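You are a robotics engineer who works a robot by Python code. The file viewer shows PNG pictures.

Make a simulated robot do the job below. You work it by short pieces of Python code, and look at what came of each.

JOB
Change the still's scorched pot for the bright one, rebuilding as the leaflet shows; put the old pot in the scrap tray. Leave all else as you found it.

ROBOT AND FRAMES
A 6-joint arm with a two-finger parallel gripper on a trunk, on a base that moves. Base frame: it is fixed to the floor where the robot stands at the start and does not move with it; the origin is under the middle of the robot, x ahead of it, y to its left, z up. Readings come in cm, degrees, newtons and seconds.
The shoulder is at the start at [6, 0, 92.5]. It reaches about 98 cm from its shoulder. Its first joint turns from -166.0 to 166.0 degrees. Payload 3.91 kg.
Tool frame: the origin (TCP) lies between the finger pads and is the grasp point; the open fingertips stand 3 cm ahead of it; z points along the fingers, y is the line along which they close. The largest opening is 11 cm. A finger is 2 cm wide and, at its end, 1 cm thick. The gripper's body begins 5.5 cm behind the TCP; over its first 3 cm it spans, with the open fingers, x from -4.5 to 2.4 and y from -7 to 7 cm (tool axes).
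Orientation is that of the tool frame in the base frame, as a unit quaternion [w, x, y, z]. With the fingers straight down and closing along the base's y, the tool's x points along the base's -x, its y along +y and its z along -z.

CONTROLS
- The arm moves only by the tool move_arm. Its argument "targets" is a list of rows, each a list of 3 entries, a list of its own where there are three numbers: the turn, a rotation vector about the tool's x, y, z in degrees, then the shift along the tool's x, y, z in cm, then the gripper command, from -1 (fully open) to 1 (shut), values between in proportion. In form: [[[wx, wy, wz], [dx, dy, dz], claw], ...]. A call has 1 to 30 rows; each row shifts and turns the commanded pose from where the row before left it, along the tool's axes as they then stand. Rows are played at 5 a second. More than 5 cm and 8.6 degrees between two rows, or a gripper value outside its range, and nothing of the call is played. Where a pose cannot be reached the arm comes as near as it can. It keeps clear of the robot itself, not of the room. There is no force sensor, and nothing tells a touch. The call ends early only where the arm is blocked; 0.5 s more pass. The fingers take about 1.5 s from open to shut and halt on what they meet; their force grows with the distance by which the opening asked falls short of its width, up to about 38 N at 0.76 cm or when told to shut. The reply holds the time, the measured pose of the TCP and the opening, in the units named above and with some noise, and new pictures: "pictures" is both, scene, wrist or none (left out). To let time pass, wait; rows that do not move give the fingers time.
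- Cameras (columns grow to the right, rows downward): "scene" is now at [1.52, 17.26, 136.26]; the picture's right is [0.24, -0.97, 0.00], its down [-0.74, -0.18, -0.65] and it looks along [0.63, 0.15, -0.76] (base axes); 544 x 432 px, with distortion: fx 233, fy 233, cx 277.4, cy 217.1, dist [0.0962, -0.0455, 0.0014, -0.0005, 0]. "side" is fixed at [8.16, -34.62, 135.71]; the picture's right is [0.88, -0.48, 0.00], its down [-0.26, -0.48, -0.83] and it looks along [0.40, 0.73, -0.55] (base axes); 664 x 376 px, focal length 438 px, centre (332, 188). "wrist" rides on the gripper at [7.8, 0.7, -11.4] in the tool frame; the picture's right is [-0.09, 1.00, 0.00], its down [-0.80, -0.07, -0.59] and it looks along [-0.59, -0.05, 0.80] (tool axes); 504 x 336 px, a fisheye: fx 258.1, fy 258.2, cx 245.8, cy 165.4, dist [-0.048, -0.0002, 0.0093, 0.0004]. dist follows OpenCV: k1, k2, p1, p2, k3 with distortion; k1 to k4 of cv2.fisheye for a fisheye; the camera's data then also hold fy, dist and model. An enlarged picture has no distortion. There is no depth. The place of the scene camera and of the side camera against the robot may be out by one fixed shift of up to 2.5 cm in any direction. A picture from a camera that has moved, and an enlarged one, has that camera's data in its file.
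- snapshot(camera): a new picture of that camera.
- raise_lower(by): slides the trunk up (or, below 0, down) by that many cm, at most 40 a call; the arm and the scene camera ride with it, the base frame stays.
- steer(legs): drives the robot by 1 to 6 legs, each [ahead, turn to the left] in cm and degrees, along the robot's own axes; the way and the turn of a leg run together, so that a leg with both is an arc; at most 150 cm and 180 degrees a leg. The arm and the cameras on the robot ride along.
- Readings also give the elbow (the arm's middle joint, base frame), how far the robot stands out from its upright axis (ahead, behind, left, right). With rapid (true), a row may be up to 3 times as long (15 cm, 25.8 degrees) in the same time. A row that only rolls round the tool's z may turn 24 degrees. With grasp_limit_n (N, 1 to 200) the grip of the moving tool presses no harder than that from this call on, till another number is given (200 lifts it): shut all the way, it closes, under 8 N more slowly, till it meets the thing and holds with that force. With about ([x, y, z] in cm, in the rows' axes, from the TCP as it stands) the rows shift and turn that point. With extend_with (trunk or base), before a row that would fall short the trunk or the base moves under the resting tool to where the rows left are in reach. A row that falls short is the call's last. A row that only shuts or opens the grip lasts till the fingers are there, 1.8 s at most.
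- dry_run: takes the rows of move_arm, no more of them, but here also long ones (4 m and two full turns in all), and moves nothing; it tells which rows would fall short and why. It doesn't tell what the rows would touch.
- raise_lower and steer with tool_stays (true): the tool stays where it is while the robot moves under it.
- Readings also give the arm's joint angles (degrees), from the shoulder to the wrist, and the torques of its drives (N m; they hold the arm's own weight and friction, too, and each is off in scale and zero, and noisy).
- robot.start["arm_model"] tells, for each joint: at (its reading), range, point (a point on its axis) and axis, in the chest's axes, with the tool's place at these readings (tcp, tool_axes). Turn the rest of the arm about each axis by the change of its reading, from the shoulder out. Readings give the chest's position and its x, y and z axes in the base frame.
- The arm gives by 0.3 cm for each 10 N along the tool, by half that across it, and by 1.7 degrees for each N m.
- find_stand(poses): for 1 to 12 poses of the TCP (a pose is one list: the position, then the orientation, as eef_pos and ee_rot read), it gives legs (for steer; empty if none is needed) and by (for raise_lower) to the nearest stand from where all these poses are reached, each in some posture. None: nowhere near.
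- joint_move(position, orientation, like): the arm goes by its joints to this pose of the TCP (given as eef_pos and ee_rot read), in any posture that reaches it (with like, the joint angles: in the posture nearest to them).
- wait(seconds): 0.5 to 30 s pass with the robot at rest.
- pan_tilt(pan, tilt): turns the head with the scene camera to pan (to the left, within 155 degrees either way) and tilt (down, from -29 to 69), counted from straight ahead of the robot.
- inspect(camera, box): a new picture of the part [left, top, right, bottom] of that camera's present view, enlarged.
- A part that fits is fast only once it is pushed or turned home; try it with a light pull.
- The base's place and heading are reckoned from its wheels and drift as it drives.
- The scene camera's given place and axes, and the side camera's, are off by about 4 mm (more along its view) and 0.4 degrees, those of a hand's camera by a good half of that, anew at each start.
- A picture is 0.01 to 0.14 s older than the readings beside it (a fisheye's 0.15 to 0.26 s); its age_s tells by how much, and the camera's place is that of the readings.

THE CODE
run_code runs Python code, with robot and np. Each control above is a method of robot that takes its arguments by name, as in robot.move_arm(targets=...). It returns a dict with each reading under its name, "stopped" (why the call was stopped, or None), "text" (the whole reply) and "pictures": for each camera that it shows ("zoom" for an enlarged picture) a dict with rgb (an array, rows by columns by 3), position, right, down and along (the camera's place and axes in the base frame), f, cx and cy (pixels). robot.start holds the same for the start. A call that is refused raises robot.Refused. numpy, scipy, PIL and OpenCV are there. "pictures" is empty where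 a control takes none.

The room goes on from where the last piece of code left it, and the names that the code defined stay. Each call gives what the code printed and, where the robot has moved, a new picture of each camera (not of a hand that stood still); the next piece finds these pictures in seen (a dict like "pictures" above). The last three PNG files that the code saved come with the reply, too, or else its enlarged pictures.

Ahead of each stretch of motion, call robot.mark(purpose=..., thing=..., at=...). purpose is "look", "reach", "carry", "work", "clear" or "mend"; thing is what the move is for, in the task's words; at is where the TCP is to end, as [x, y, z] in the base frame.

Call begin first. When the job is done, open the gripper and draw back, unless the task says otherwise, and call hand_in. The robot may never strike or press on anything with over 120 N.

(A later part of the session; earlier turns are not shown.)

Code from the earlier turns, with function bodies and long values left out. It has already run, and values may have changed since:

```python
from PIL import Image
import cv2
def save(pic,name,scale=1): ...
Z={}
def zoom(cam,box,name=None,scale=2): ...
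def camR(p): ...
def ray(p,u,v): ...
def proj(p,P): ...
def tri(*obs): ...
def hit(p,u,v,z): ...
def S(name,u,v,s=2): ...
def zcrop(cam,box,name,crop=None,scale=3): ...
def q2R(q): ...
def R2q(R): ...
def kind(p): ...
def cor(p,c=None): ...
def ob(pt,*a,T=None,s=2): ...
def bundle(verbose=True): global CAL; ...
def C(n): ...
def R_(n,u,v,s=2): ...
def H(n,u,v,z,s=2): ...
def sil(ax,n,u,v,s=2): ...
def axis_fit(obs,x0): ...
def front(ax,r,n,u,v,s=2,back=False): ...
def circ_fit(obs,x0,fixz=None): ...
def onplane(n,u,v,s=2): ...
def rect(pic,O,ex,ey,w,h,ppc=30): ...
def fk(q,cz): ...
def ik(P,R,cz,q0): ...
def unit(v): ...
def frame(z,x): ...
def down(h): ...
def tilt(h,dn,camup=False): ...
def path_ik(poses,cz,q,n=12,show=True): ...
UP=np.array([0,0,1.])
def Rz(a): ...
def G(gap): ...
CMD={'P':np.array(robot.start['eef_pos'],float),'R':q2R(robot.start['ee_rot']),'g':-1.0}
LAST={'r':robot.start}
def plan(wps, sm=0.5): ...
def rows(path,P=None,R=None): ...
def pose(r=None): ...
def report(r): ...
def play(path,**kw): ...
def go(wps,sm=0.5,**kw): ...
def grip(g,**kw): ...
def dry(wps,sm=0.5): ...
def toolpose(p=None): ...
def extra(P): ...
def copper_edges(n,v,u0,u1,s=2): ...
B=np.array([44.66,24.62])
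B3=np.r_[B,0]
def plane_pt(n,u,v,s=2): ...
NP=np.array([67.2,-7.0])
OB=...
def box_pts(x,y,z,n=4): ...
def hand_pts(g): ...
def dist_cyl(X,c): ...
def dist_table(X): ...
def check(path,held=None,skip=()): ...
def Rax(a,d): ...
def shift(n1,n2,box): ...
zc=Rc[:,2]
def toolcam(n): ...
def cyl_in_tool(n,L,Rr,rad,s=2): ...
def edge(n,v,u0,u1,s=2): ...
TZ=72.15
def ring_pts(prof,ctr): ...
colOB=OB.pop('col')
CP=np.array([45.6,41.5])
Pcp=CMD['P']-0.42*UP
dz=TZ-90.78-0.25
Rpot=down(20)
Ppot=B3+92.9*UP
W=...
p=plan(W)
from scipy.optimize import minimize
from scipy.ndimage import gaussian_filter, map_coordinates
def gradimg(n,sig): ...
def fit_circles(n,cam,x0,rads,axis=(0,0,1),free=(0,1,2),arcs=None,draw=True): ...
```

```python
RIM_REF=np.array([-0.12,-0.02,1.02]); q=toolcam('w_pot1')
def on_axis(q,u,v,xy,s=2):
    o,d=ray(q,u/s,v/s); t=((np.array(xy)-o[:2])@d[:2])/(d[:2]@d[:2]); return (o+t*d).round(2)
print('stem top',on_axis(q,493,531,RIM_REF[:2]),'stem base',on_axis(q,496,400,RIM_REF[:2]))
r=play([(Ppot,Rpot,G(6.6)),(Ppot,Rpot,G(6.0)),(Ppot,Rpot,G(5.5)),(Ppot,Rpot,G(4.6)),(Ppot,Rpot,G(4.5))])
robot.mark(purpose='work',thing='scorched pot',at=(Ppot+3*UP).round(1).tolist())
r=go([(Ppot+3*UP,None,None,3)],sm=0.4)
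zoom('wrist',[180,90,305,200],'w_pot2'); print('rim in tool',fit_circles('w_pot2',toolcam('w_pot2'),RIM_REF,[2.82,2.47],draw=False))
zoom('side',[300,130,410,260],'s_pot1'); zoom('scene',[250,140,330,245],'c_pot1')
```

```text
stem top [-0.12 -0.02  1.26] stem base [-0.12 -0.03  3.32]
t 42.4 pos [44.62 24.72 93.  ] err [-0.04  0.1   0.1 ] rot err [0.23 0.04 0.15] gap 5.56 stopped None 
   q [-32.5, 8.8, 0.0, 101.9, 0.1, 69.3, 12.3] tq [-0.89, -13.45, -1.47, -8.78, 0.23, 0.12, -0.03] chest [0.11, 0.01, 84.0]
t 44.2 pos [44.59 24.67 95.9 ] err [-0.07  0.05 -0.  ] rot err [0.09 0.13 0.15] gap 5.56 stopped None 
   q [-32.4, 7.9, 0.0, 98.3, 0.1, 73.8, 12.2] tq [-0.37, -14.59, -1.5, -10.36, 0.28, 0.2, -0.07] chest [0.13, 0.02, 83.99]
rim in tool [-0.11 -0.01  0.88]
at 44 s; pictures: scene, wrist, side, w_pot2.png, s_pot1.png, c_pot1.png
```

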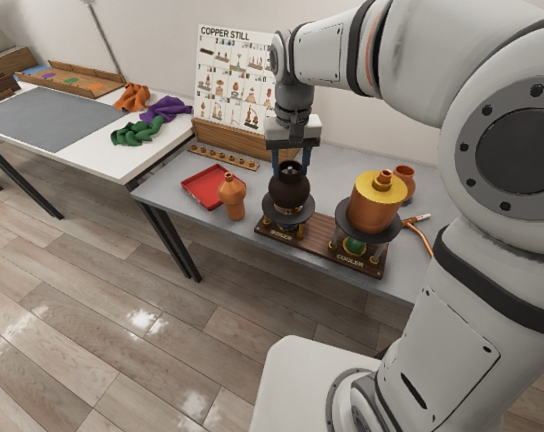

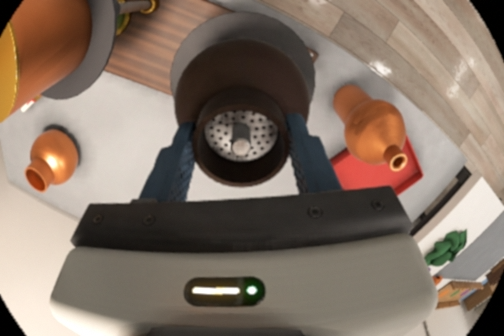

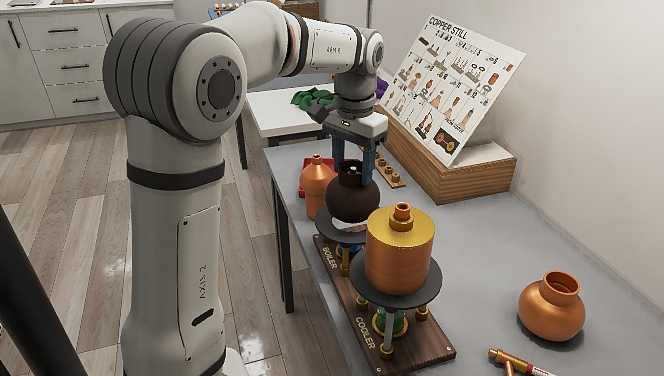

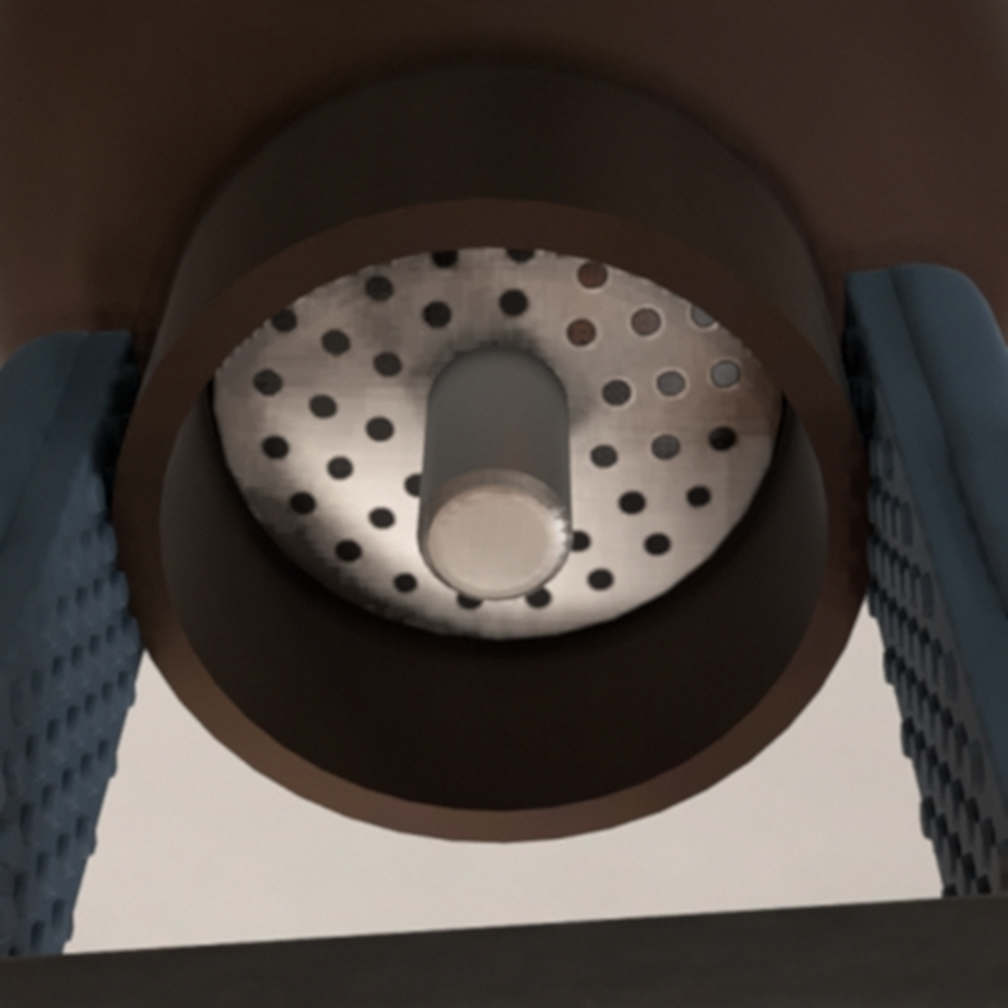

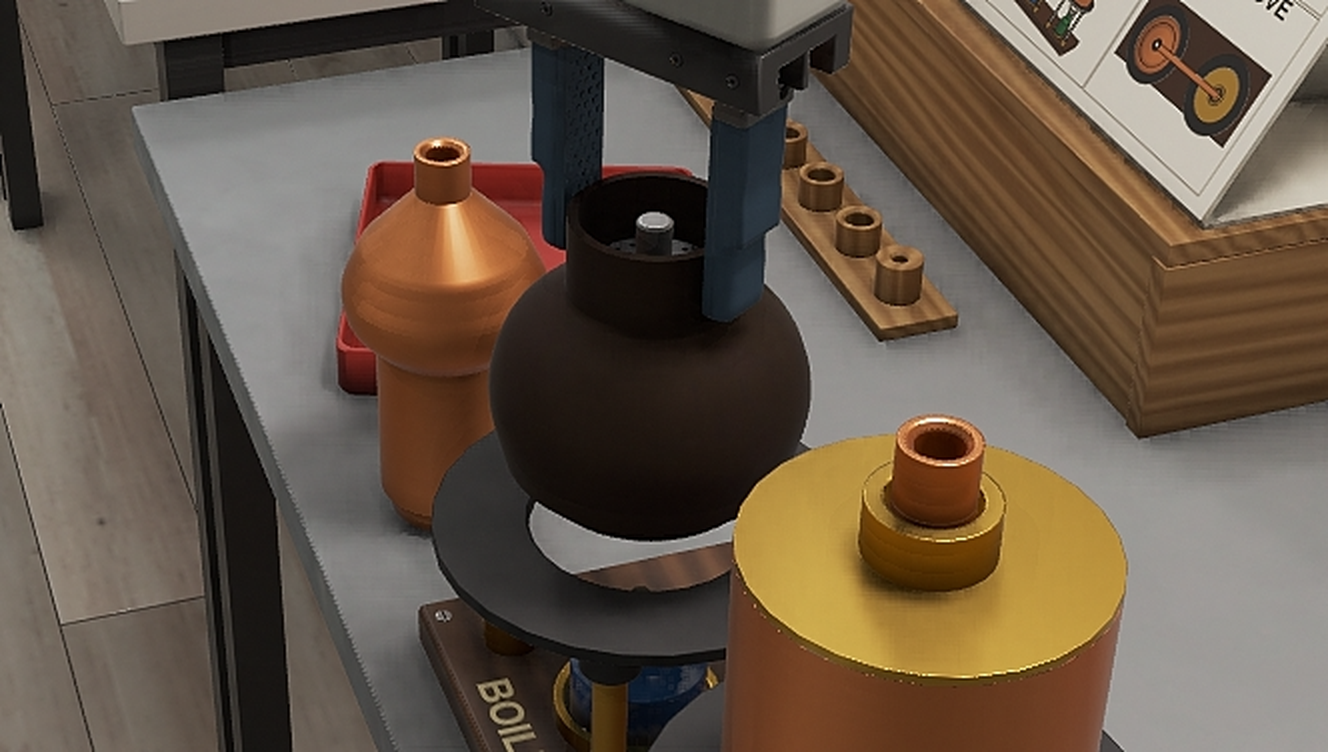

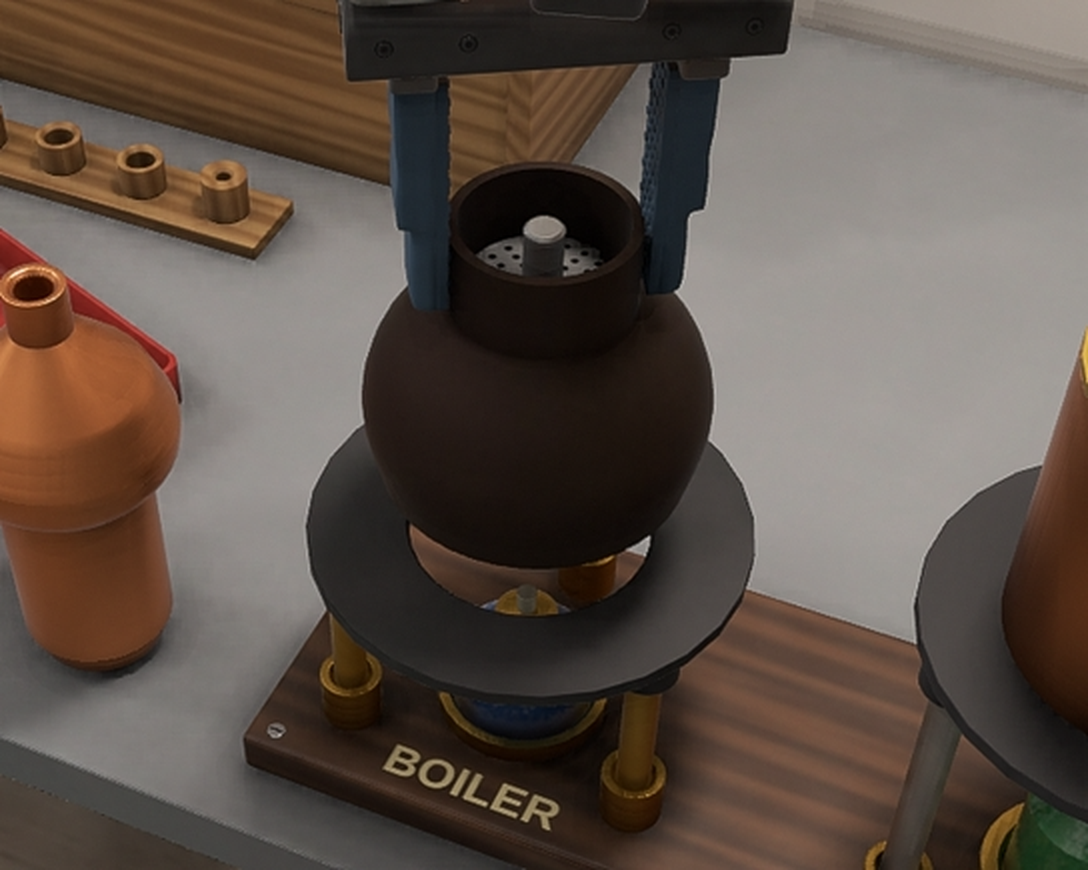

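```python
TZ=72.0
potOB=OB.pop('pot')
X=ring_pts([(3.9,81.6),(4.8,83),(5.35,85.5),(4.8,88),(2.85,91.9)],B); POT_H=np.c_[(X-Ppot)@Rpot,np.zeros(len(X))]
Pt=np.array([55.7,53.4,83.9]); Rt=down(38)
W=[([50,27,97],down(22),None,14),([57,38,95],down(30),None,18),([57,50,90.5],Rt,None,18),([*Pt[:2],87],Rt,None,12),(Pt,None,None,4)]
p=dry(W,sm=0.7); check(p,POT_H)
robot.mark(purpose='carry',thing='scorched pot',at=Pt.round(1).tolist())
r=play(p)
zoom('side',[280,110,390,215],'s_tray'); zoom('wrist',[100,0,400,220],'w_tray')
```

```text
19 rows: every row is in reach
 min [-47.   8.  29.  -0.  74.   7.] max [-32.  58.  98.   0.  94.  12.] maxstep [2. 5. 7. 0. 2. 1.]
 clear<5: {('held', 'stand'): (2.0, 0), ('held', 'col'): (2.1, 8), ('held', 'table'): (0.6, 18)}
t 48.5 pos [55.73 53.44 84.  ] err [0.03 0.04 0.1 ] rot err [-0.04  0.11 -0.3 ] gap 5.56 stopped None 
   q [-47.1, 58.0, 0.0, 34.0, 0.0, 88.1, 9.4] tq [-0.66, -32.38, -1.45, -10.25, 0.2, 0.15, -0.05] chest [0.13, 0.03, 83.99]
at 48 s; pictures: scene, wrist, side, s_tray.png, w_tray.png
```

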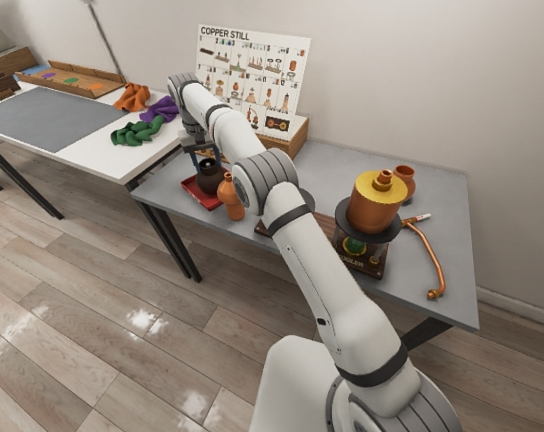

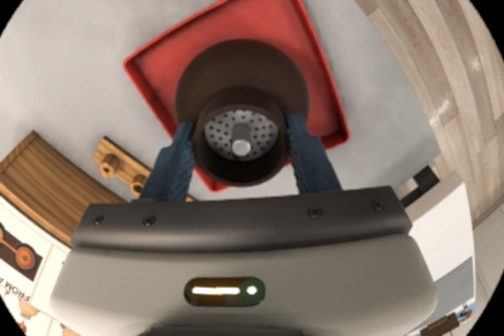

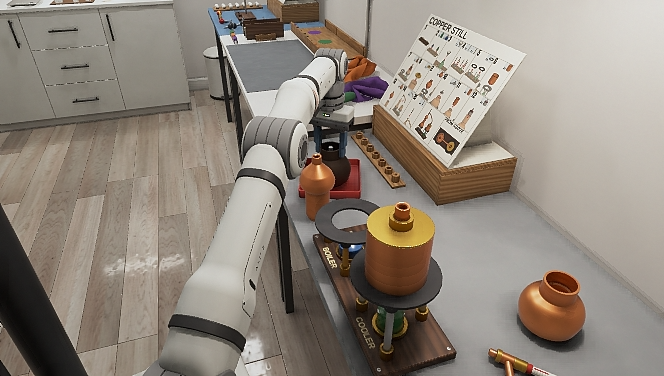

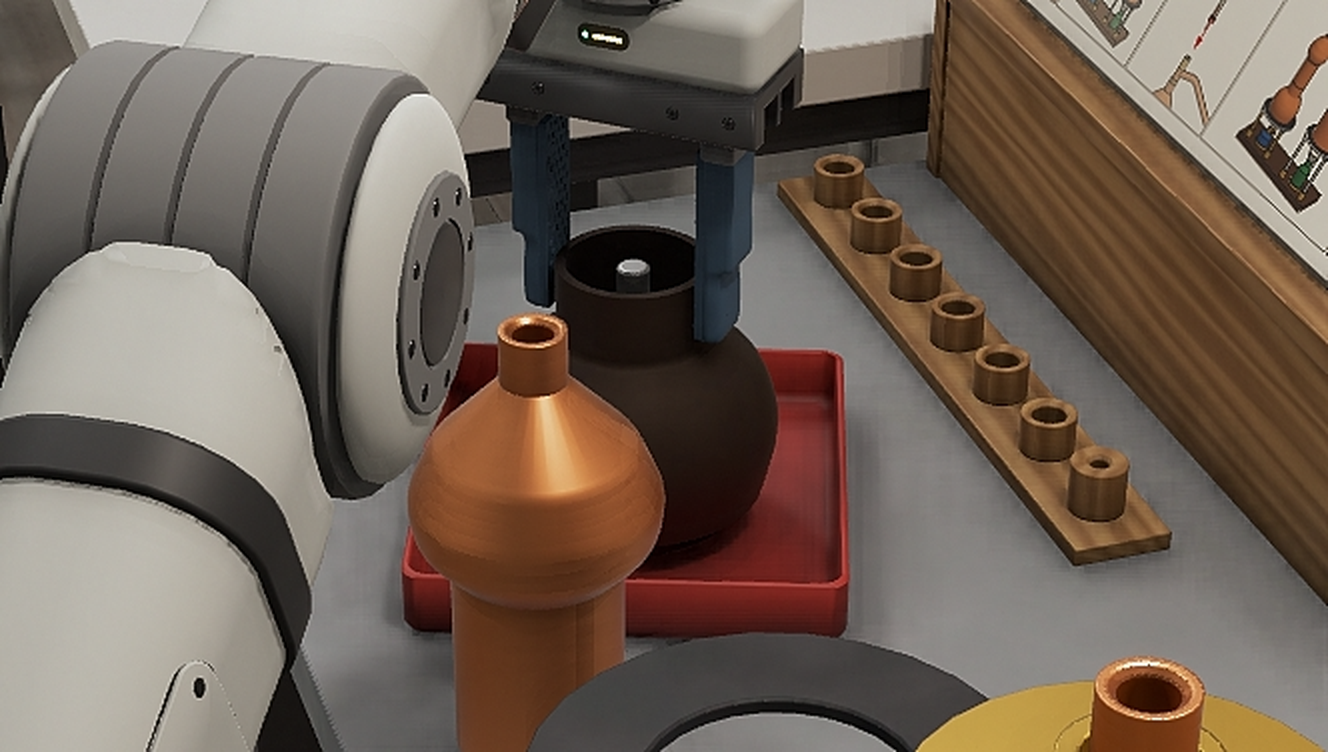

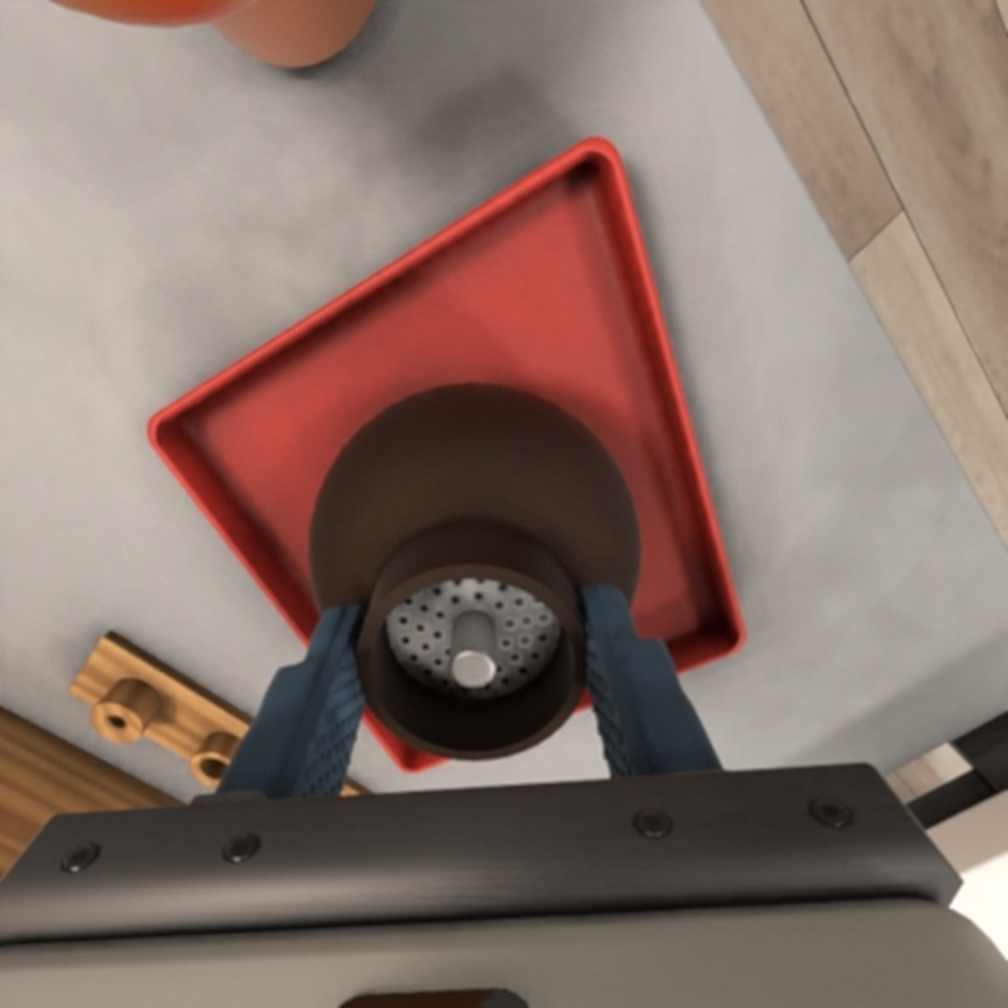

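```python
def touch_down(P,steps,thr=2.2,v=1.5):
    t0=np.array(LAST['r']['joint torques'])
    for d in steps:
        P=P-d*UP; r=go([(P,None,None,v)],sm=0.2)
        if r['joint torques'][1]-t0[1]>thr: print('contact'); break
    return P
Pt=touch_down(Pt,[0.35,0.2,0.2])
```

```text
t 49.2 pos [55.76 53.44 83.65] err [0.06 0.04 0.1 ] rot err [ 0.03  0.25 -0.3 ] gap 5.56 stopped None 
   q [-47.1, 57.8, 0.0, 34.7, 0.1, 87.5, 9.3] tq [-0.3, -30.5, -1.41, -9.13, 0.31, 0.14, -0.07] chest [0.12, 0.02, 84.0]
t 49.8 pos [55.76 53.43 83.64] err [0.06 0.03 0.29] rot err [ 0.07  0.15 -0.3 ] gap 5.56 stopped None 
   q [-47.1, 57.9, 0.0, 34.7, 0.1, 87.4, 9.3] tq [-0.47, -27.26, -1.54, -7.18, 0.28, 0.07, -0.07] chest [0.1, -0.0, 84.0]
contact
at 50 s; pictures: scene, wrist, side
```

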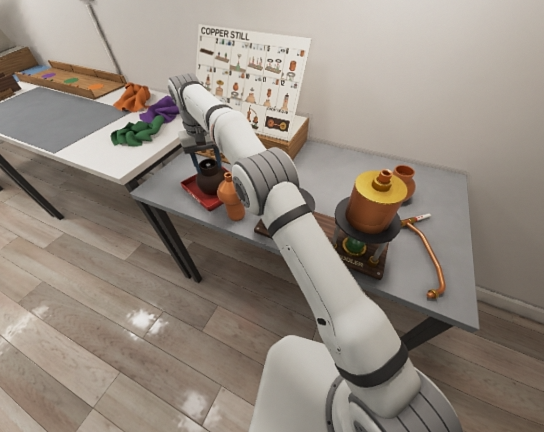

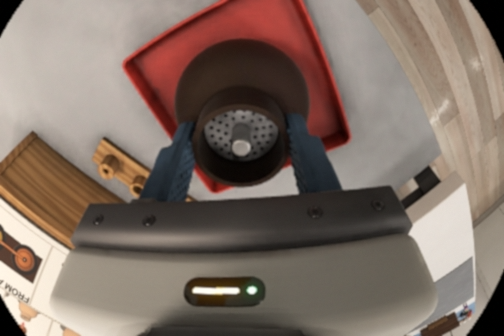

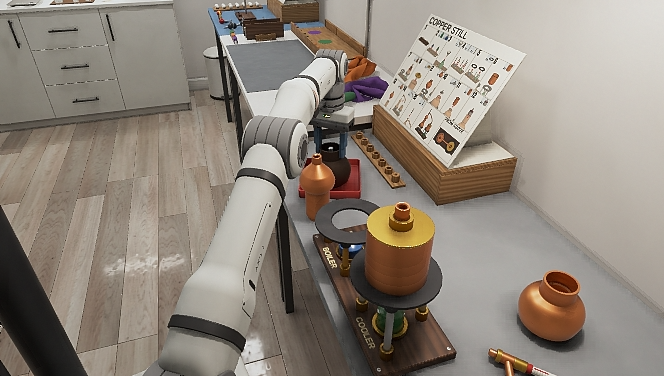

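```python
robot.mark(purpose='clear',thing='scorched pot',at=(Pt+6*UP).round(1).tolist())
r=go([(Pt,None,G(6.2),5),(Pt+0.2*UP,None,G(8),5)],sm=0.3)
zoom('wrist',[180,90,305,200],'w_old'); x=fit_circles('w_old',toolcam('w_old'),[-0.11,0,0.8],[2.82,2.47],draw=False)
OLD_RIM=CMD['P']+CMD['R']@x; print('old rim',x,OLD_RIM)
OB['old']=[(OLD_RIM[:2],5.4,72,80.2),(OLD_RIM[:2],2.9,80,82.8)]
Rn=down(0); Pn=np.array([*NP,83.4])
W=[(Pt+6*UP,None,None,12),([58,40,97],down(30),None,22),([61,15,100],down(14),None,24),([66,-4,95],down(2),None,22),(Pn+5*UP,Rn,None,14),(Pn+1.0*UP,Rn,None,8)]
p=dry(W,sm=0.6); check(p)
robot.mark(purpose='reach',thing='bright pot',at=Pn.round(1).tolist())
r=play(p)
zoom('wrist',[180,80,305,190],'w_new0'); print('rim in tool',fit_circles('w_new0',toolcam('w_new0'),[0,0,1.95],[2.82,2.47]))
```

```text
t 51.6 pos [55.6  53.48 83.54] err [-0.1   0.08 -0.01] rot err [ 0.11  0.04 -0.08] gap 7.98 stopped None 
   q [-47.1, 57.5, 0.0, 35.6, 0.1, 86.9, 9.1] tq [-0.87, -30.56, -1.47, -9.12, 0.17, 0.1, -0.01] chest [0.12, 0.01, 84.0]
old rim [-0.09  0.02  0.73] [55.75860774 53.47116975 82.82      ]
25 rows: every row is in reach
 min [-47.  24.  27.  -0.  69.  -7.] max [ 7. 59. 77.  0. 95.  9.] maxstep [4. 5. 7. 0. 4. 2.]
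 clear<5: {('hand', 'old'): (0.8, 0), ('hand', 'newpot'): (1.2, 22)}
t 56.8 pos [67.3  -6.96 84.48] err [0.1  0.04 0.08] rot err [ 0.    0.   -0.11] gap 7.98 stopped None 
   q [6.5, 34.4, 0.0, 76.9, 0.1, 68.6, -6.5] tq [-0.14, -23.24, -1.42, -8.73, 0.17, 0.08, -0.07] chest [0.13, 0.01, 84.0]
rim in tool [-0.09 -0.05  2.1 ]
at 57 s; pictures: scene, wrist, side, w_old.png, w_new0.png, w_new0_fit.png
```

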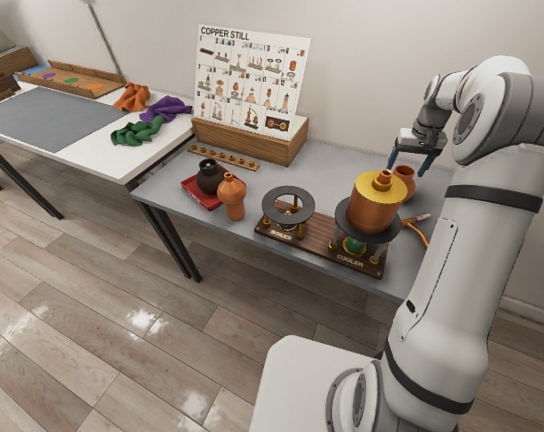

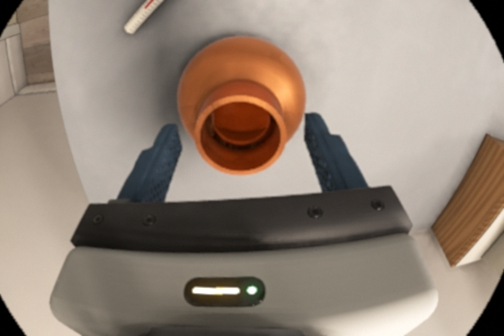

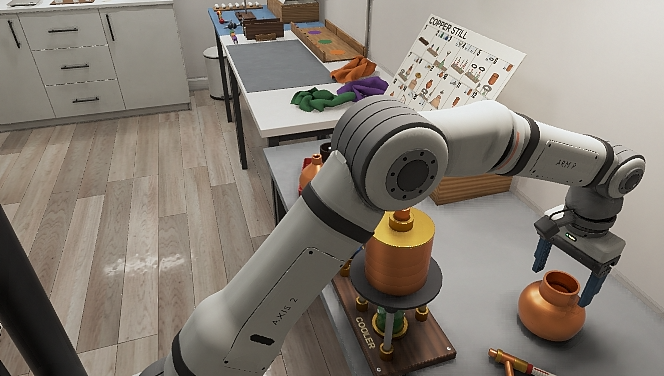

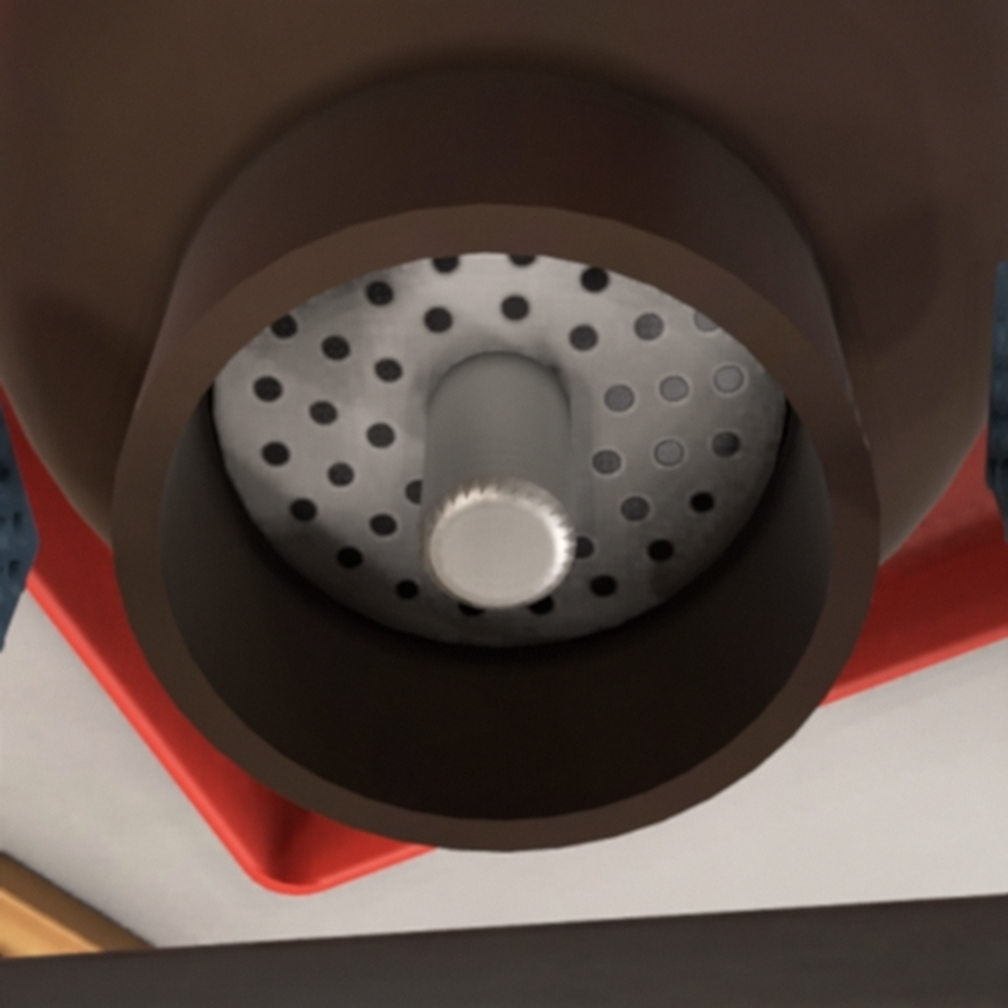

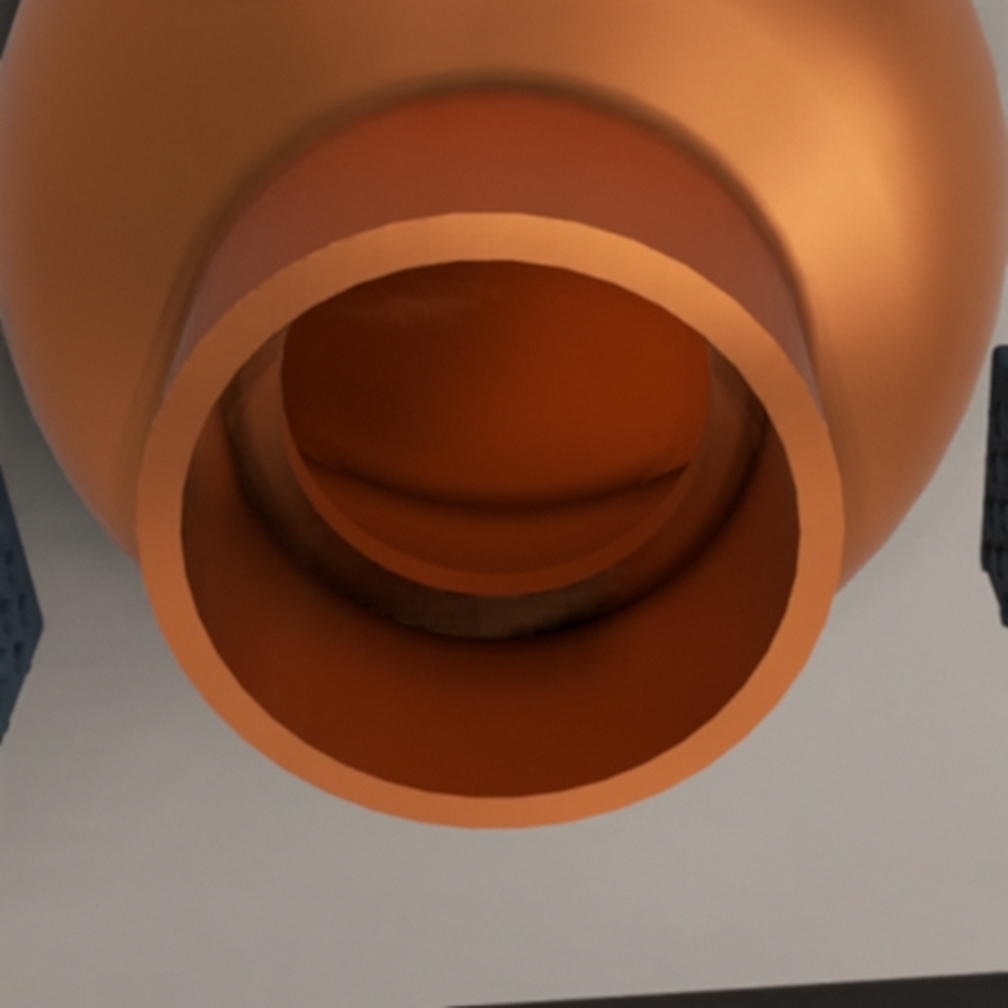

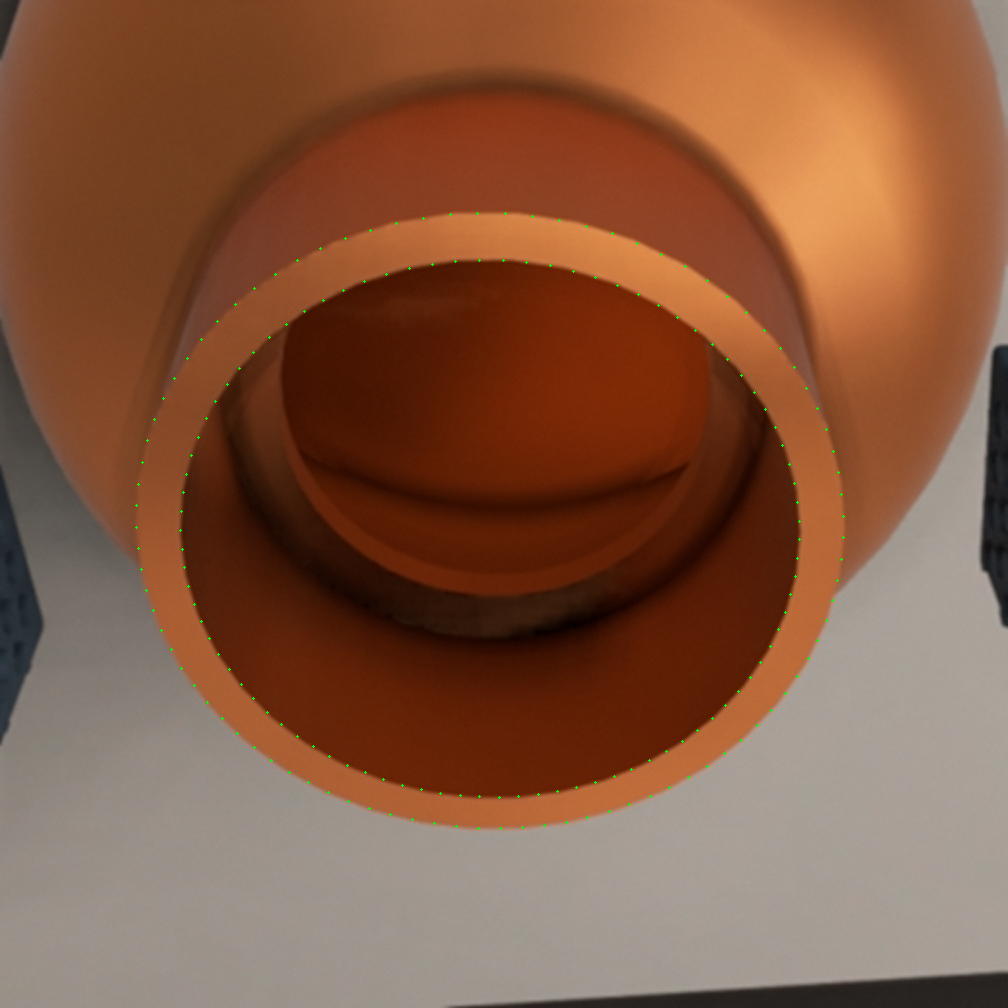

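```python
Pn=CMD['P']+CMD['R']@np.array([0.03,-0.03,1.1])
p=plan([(Pn,None,G(6.8),4)],sm=0.3)+[(Pn,Rn,G(6.1)),(Pn,Rn,G(5.5)),(Pn,Rn,G(4.6)),(Pn,Rn,G(4.5))]
r=play(p)
OB.pop('newpot')
W=[(Pn+3*UP,None,None,8),([64,3,95],down(5),None,20),([56,20,99],down(15),None,20),(Ppot+[1,0,5.5],Rpot,None,16),(Ppot+1.8*UP,None,None,7)]
p=dry(W,sm=0.6); check(p,POT_H)
robot.mark(purpose='carry',thing='bright pot',at=Ppot.round(1).tolist())
r=play(p)
zoom('wrist',[180,90,305,200],'w_new1'); x=fit_circles('w_new1',toolcam('w_new1'),RIM_REF,[2.82,2.47],draw=False); print('rim in tool',x)
zoom('side',[300,130,410,260],'s_new1'); zoom('scene',[250,140,330,245],'c_new1')
```

```text
t 59.0 pos [67.17 -6.99 83.38] err [-0.    0.04  0.08] rot err [ 0.    0.11 -0.11] gap 5.58 stopped None 
   q [6.5, 34.9, 0.0, 77.9, 0.0, 67.3, -6.5] tq [-0.81, -25.09, -1.45, -9.54, 0.22, 0.06, -0.05] chest [0.14, 0.01, 83.99]
20 rows: every row is in reach
 min [-32.   8.  75.  -0.  67.  -7.] max [  7.  35. 100.   0.  81.  12.] maxstep [4. 3. 4. 0. 2. 2.]
 clear<5: {('held', 'table'): (0.3, 0), ('held', 'stand'): (0.7, 19)}
t 63.5 pos [44.47 24.61 94.85] err [-0.19 -0.01  0.15] rot err [ 0.04 -0.23 -0.19] gap 5.58 stopped None 
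   q [-32.5, 8.0, 0.0, 99.8, -0.1, 72.0, 12.7] tq [-0.95, -14.31, -1.44, -10.15, 0.19, 0.21, -0.01] chest [0.12, 0.02, 84.0]
rim in tool [-0.12 -0.    0.83]
at 63 s; pictures: scene, wrist, side, w_new1.png, s_new1.png, c_new1.png
```

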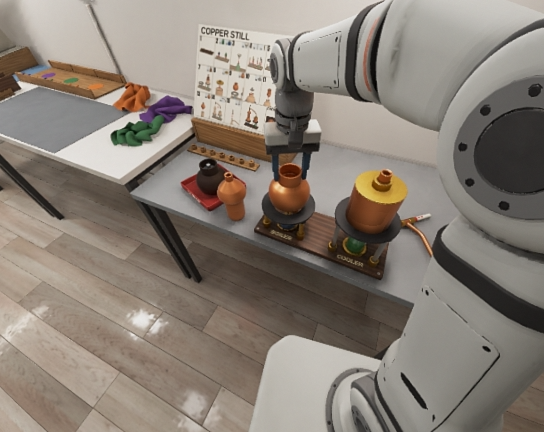

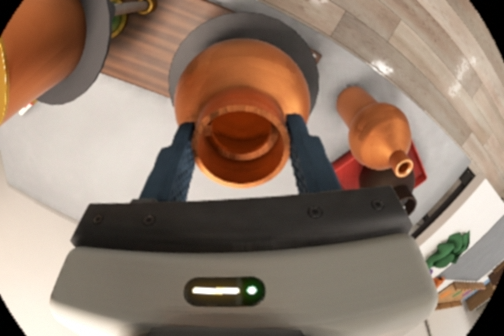

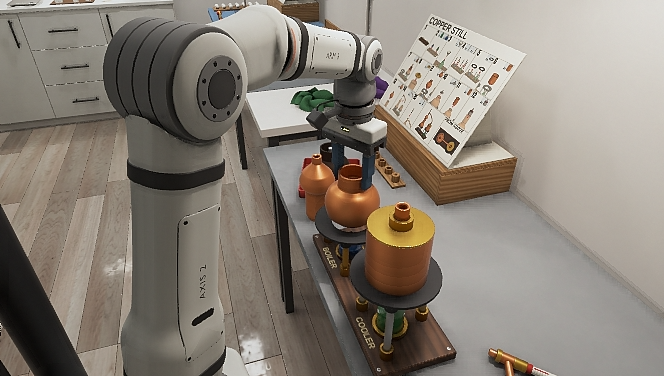

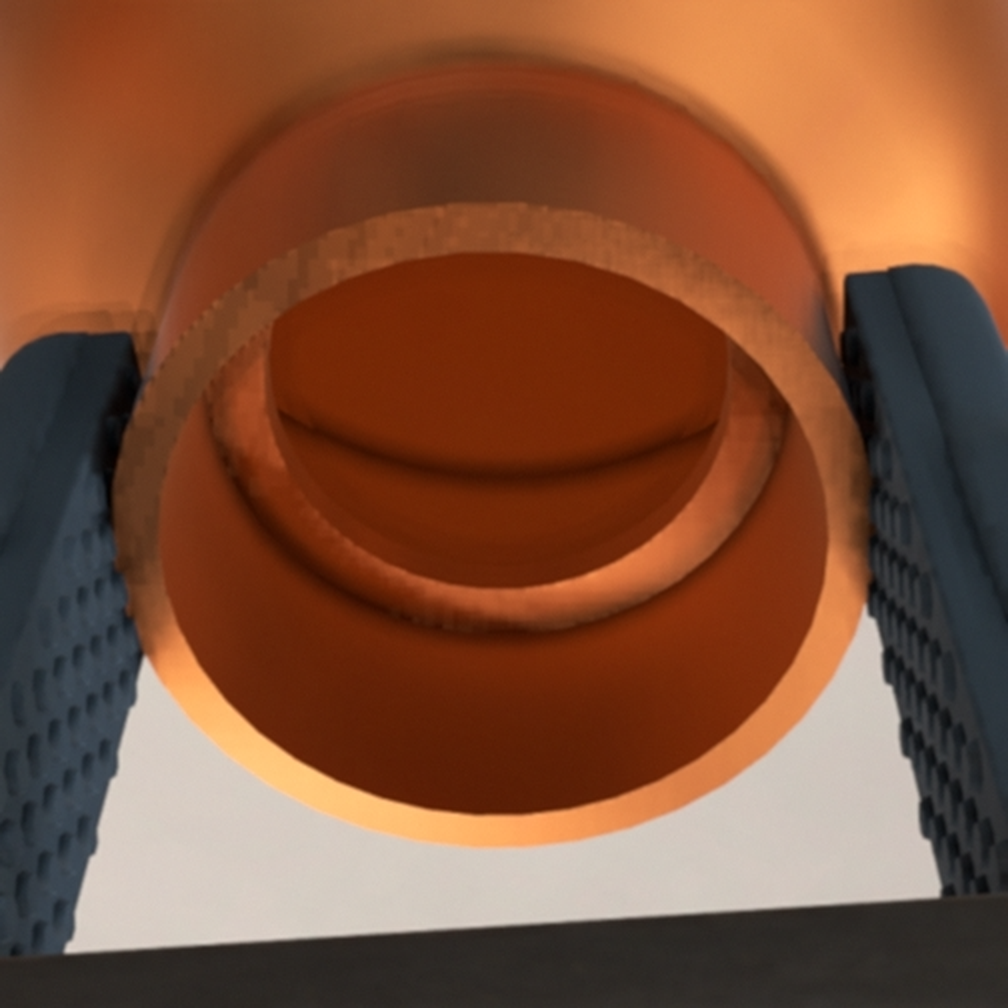

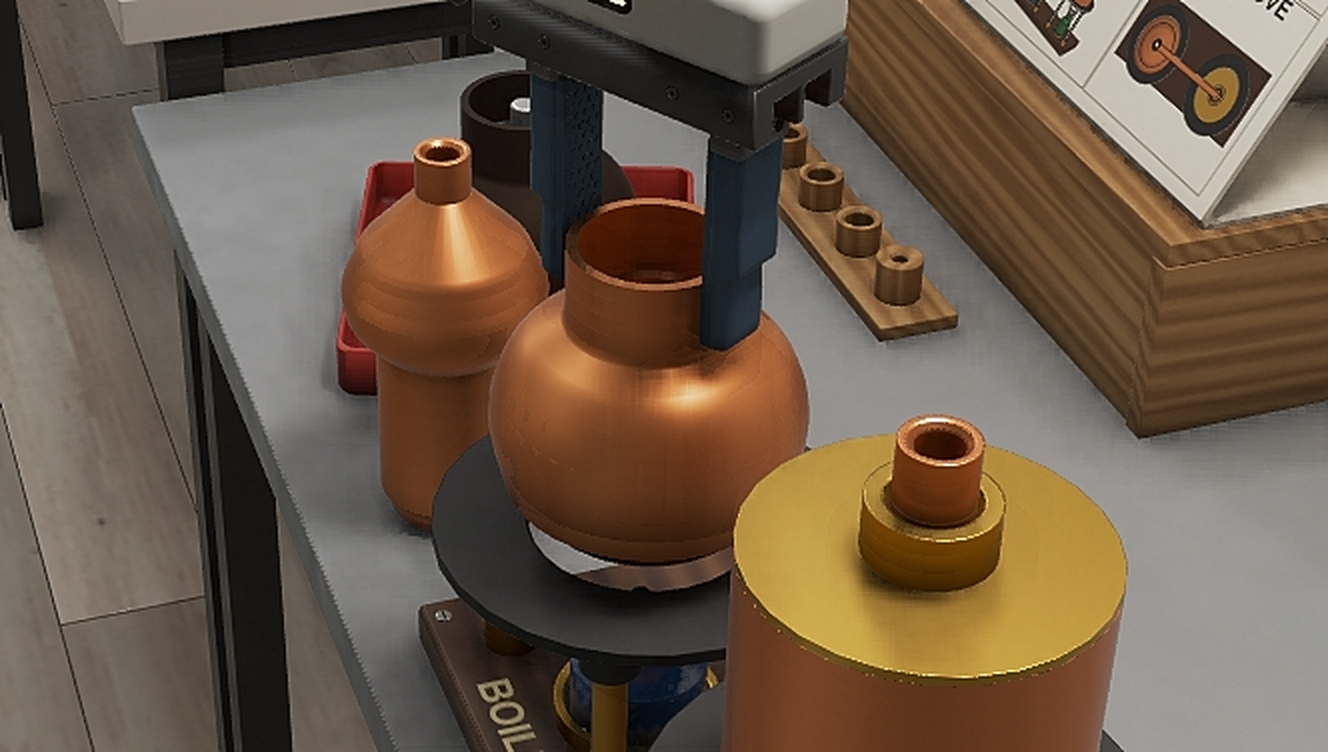

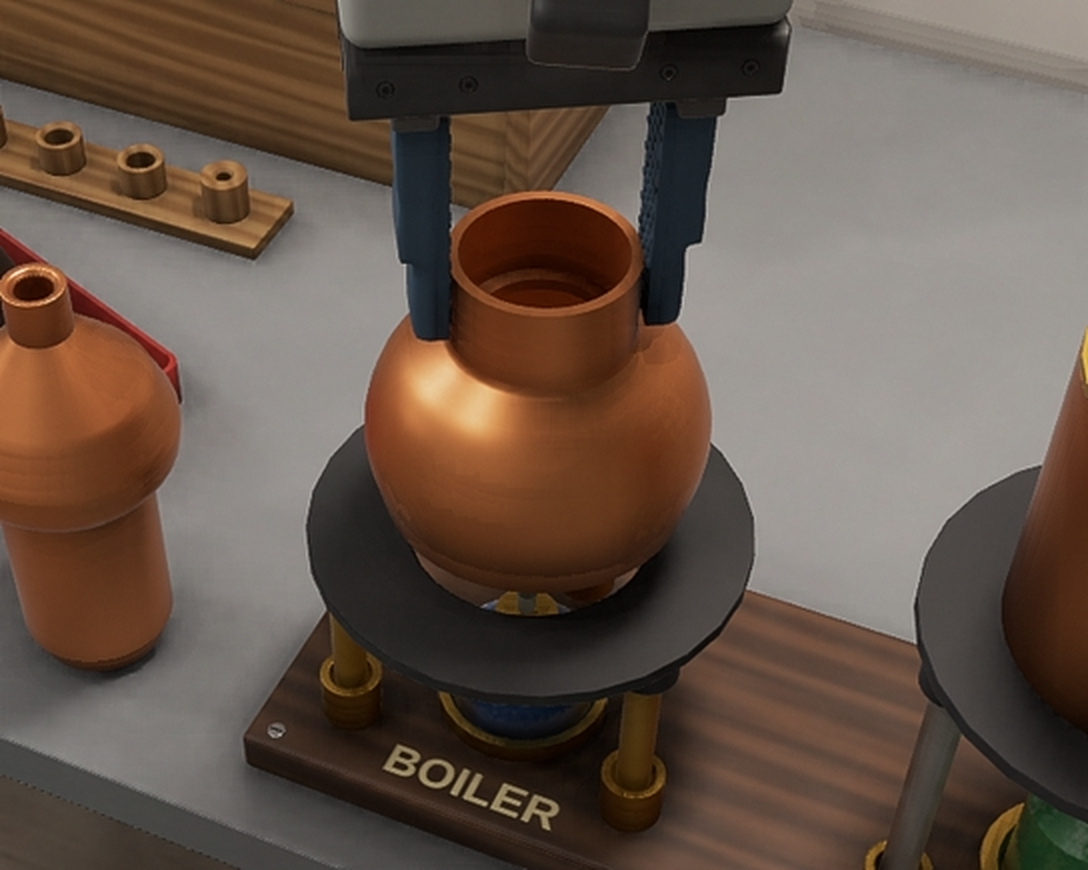

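```python
def fit2(ns,x0,rads):
    obs=[]
    for n in ns:
        c=fit_circles(n,C(n),x0,rads,free=(0,1),draw=False); u,v=proj(C(n),c)[0]; obs.append((C(n),u,v))
    return tri(*obs)
print('old +3',fit2(['s_pot1','c_pot1'],[*B,95.05],[2.82,2.47]))
print('new',fit2(['s_new1','c_new1'],[*B,93.9],[2.82,2.47]))
print('hole',fit_circles('c_pot1',C('c_pot1'),[*B,82.55],[7.45,4.05],free=(0,1),arcs=np.arange(-70,70,3)+0,draw=True))
```

```text
old +3 (array([44.71, 24.58, 94.98]), [0.02, 0.02])
new (array([44.64, 24.54, 93.96]), [0.03, 0.03])
hole [44.93 24.68 82.55]
at 63 s; pictures: c_pot1_fit.png
```

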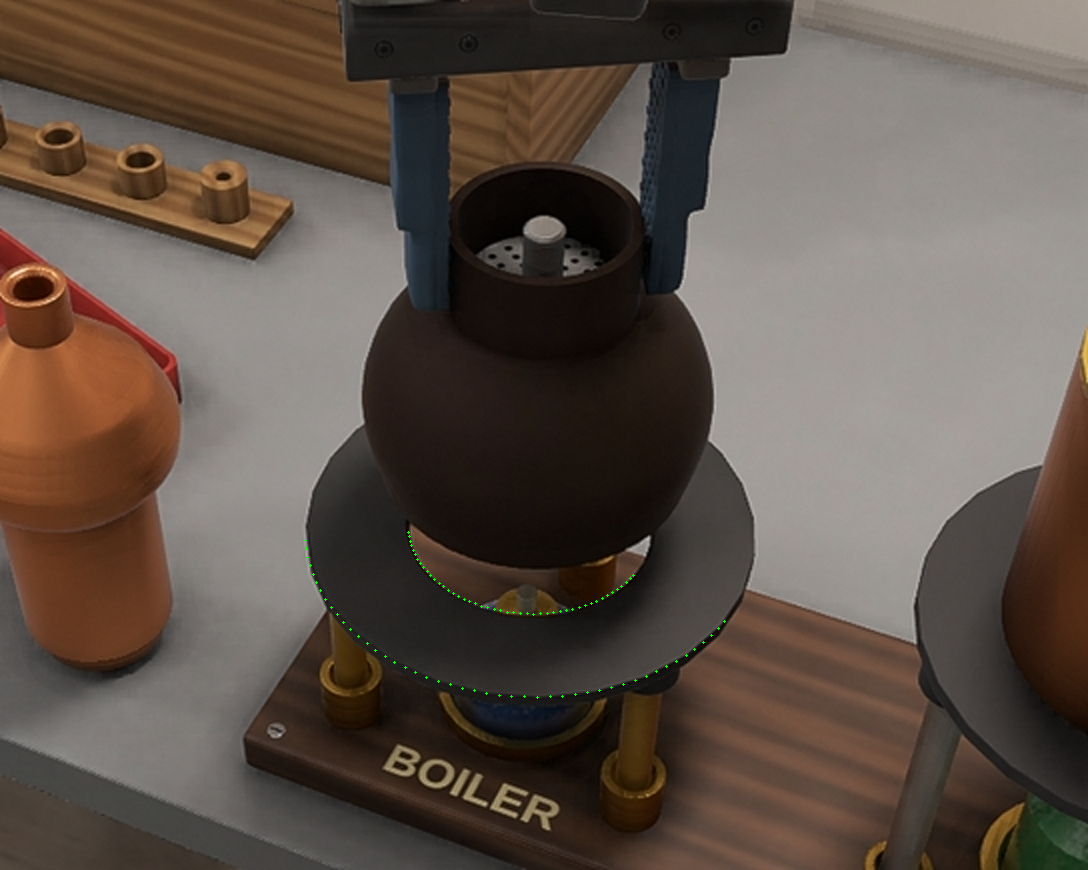

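```python
P1=np.array([44.72,24.67,92.85])
r=go([(P1+1.2*UP,None,None,3),(P1,None,None,2)],sm=0.3)
P1=touch_down(P1,[0.2,0.15],thr=2.0)
zoom('side',[320,160,385,215],'s_rim1'); zoom('scene',[250,140,330,245],'c_new2')
print(fit2(['s_rim1','c_new2'],[*B,92],[2.82,2.47]))
```

```text
t 64.8 pos [44.67 24.61 92.87] err [-0.05 -0.06  0.02] rot err [-0.09 -0.13 -0.19] gap 5.58 stopped None 
   q [-32.6, 8.8, 0.0, 101.7, -0.1, 69.4, 12.9] tq [-1.13, -14.91, -1.52, -10.06, 0.13, 0.11, 0.0] chest [0.13, 0.02, 83.99]
t 65.6 pos [44.76 24.59 93.05] err [ 0.04 -0.08  0.4 ] rot err [ 0.    0.   -0.19] gap 5.58 stopped None 
   q [-32.5, 8.8, 0.0, 101.9, 0.0, 69.2, 12.7] tq [-0.37, -13.38, -1.38, -8.92, 0.28, 0.19, -0.06] chest [0.13, 0.02, 84.0]
t 66.1 pos [44.76 24.58 93.04] err [ 0.04 -0.09  0.54] rot err [ 0.02 -0.11 -0.19] gap 5.58 stopped None 
   q [-32.5, 8.9, 0.0, 101.9, 0.0, 69.2, 12.6] tq [-0.81, -12.48, -1.52, -7.87, 0.22, 0.12, -0.02] chest [0.11, 0.01, 84.0]
contact
(array([44.74, 24.6 , 92.  ]), [0.02, 0.02])
at 66 s; pictures: scene, wrist, side, s_rim1.png, c_new2.png
```

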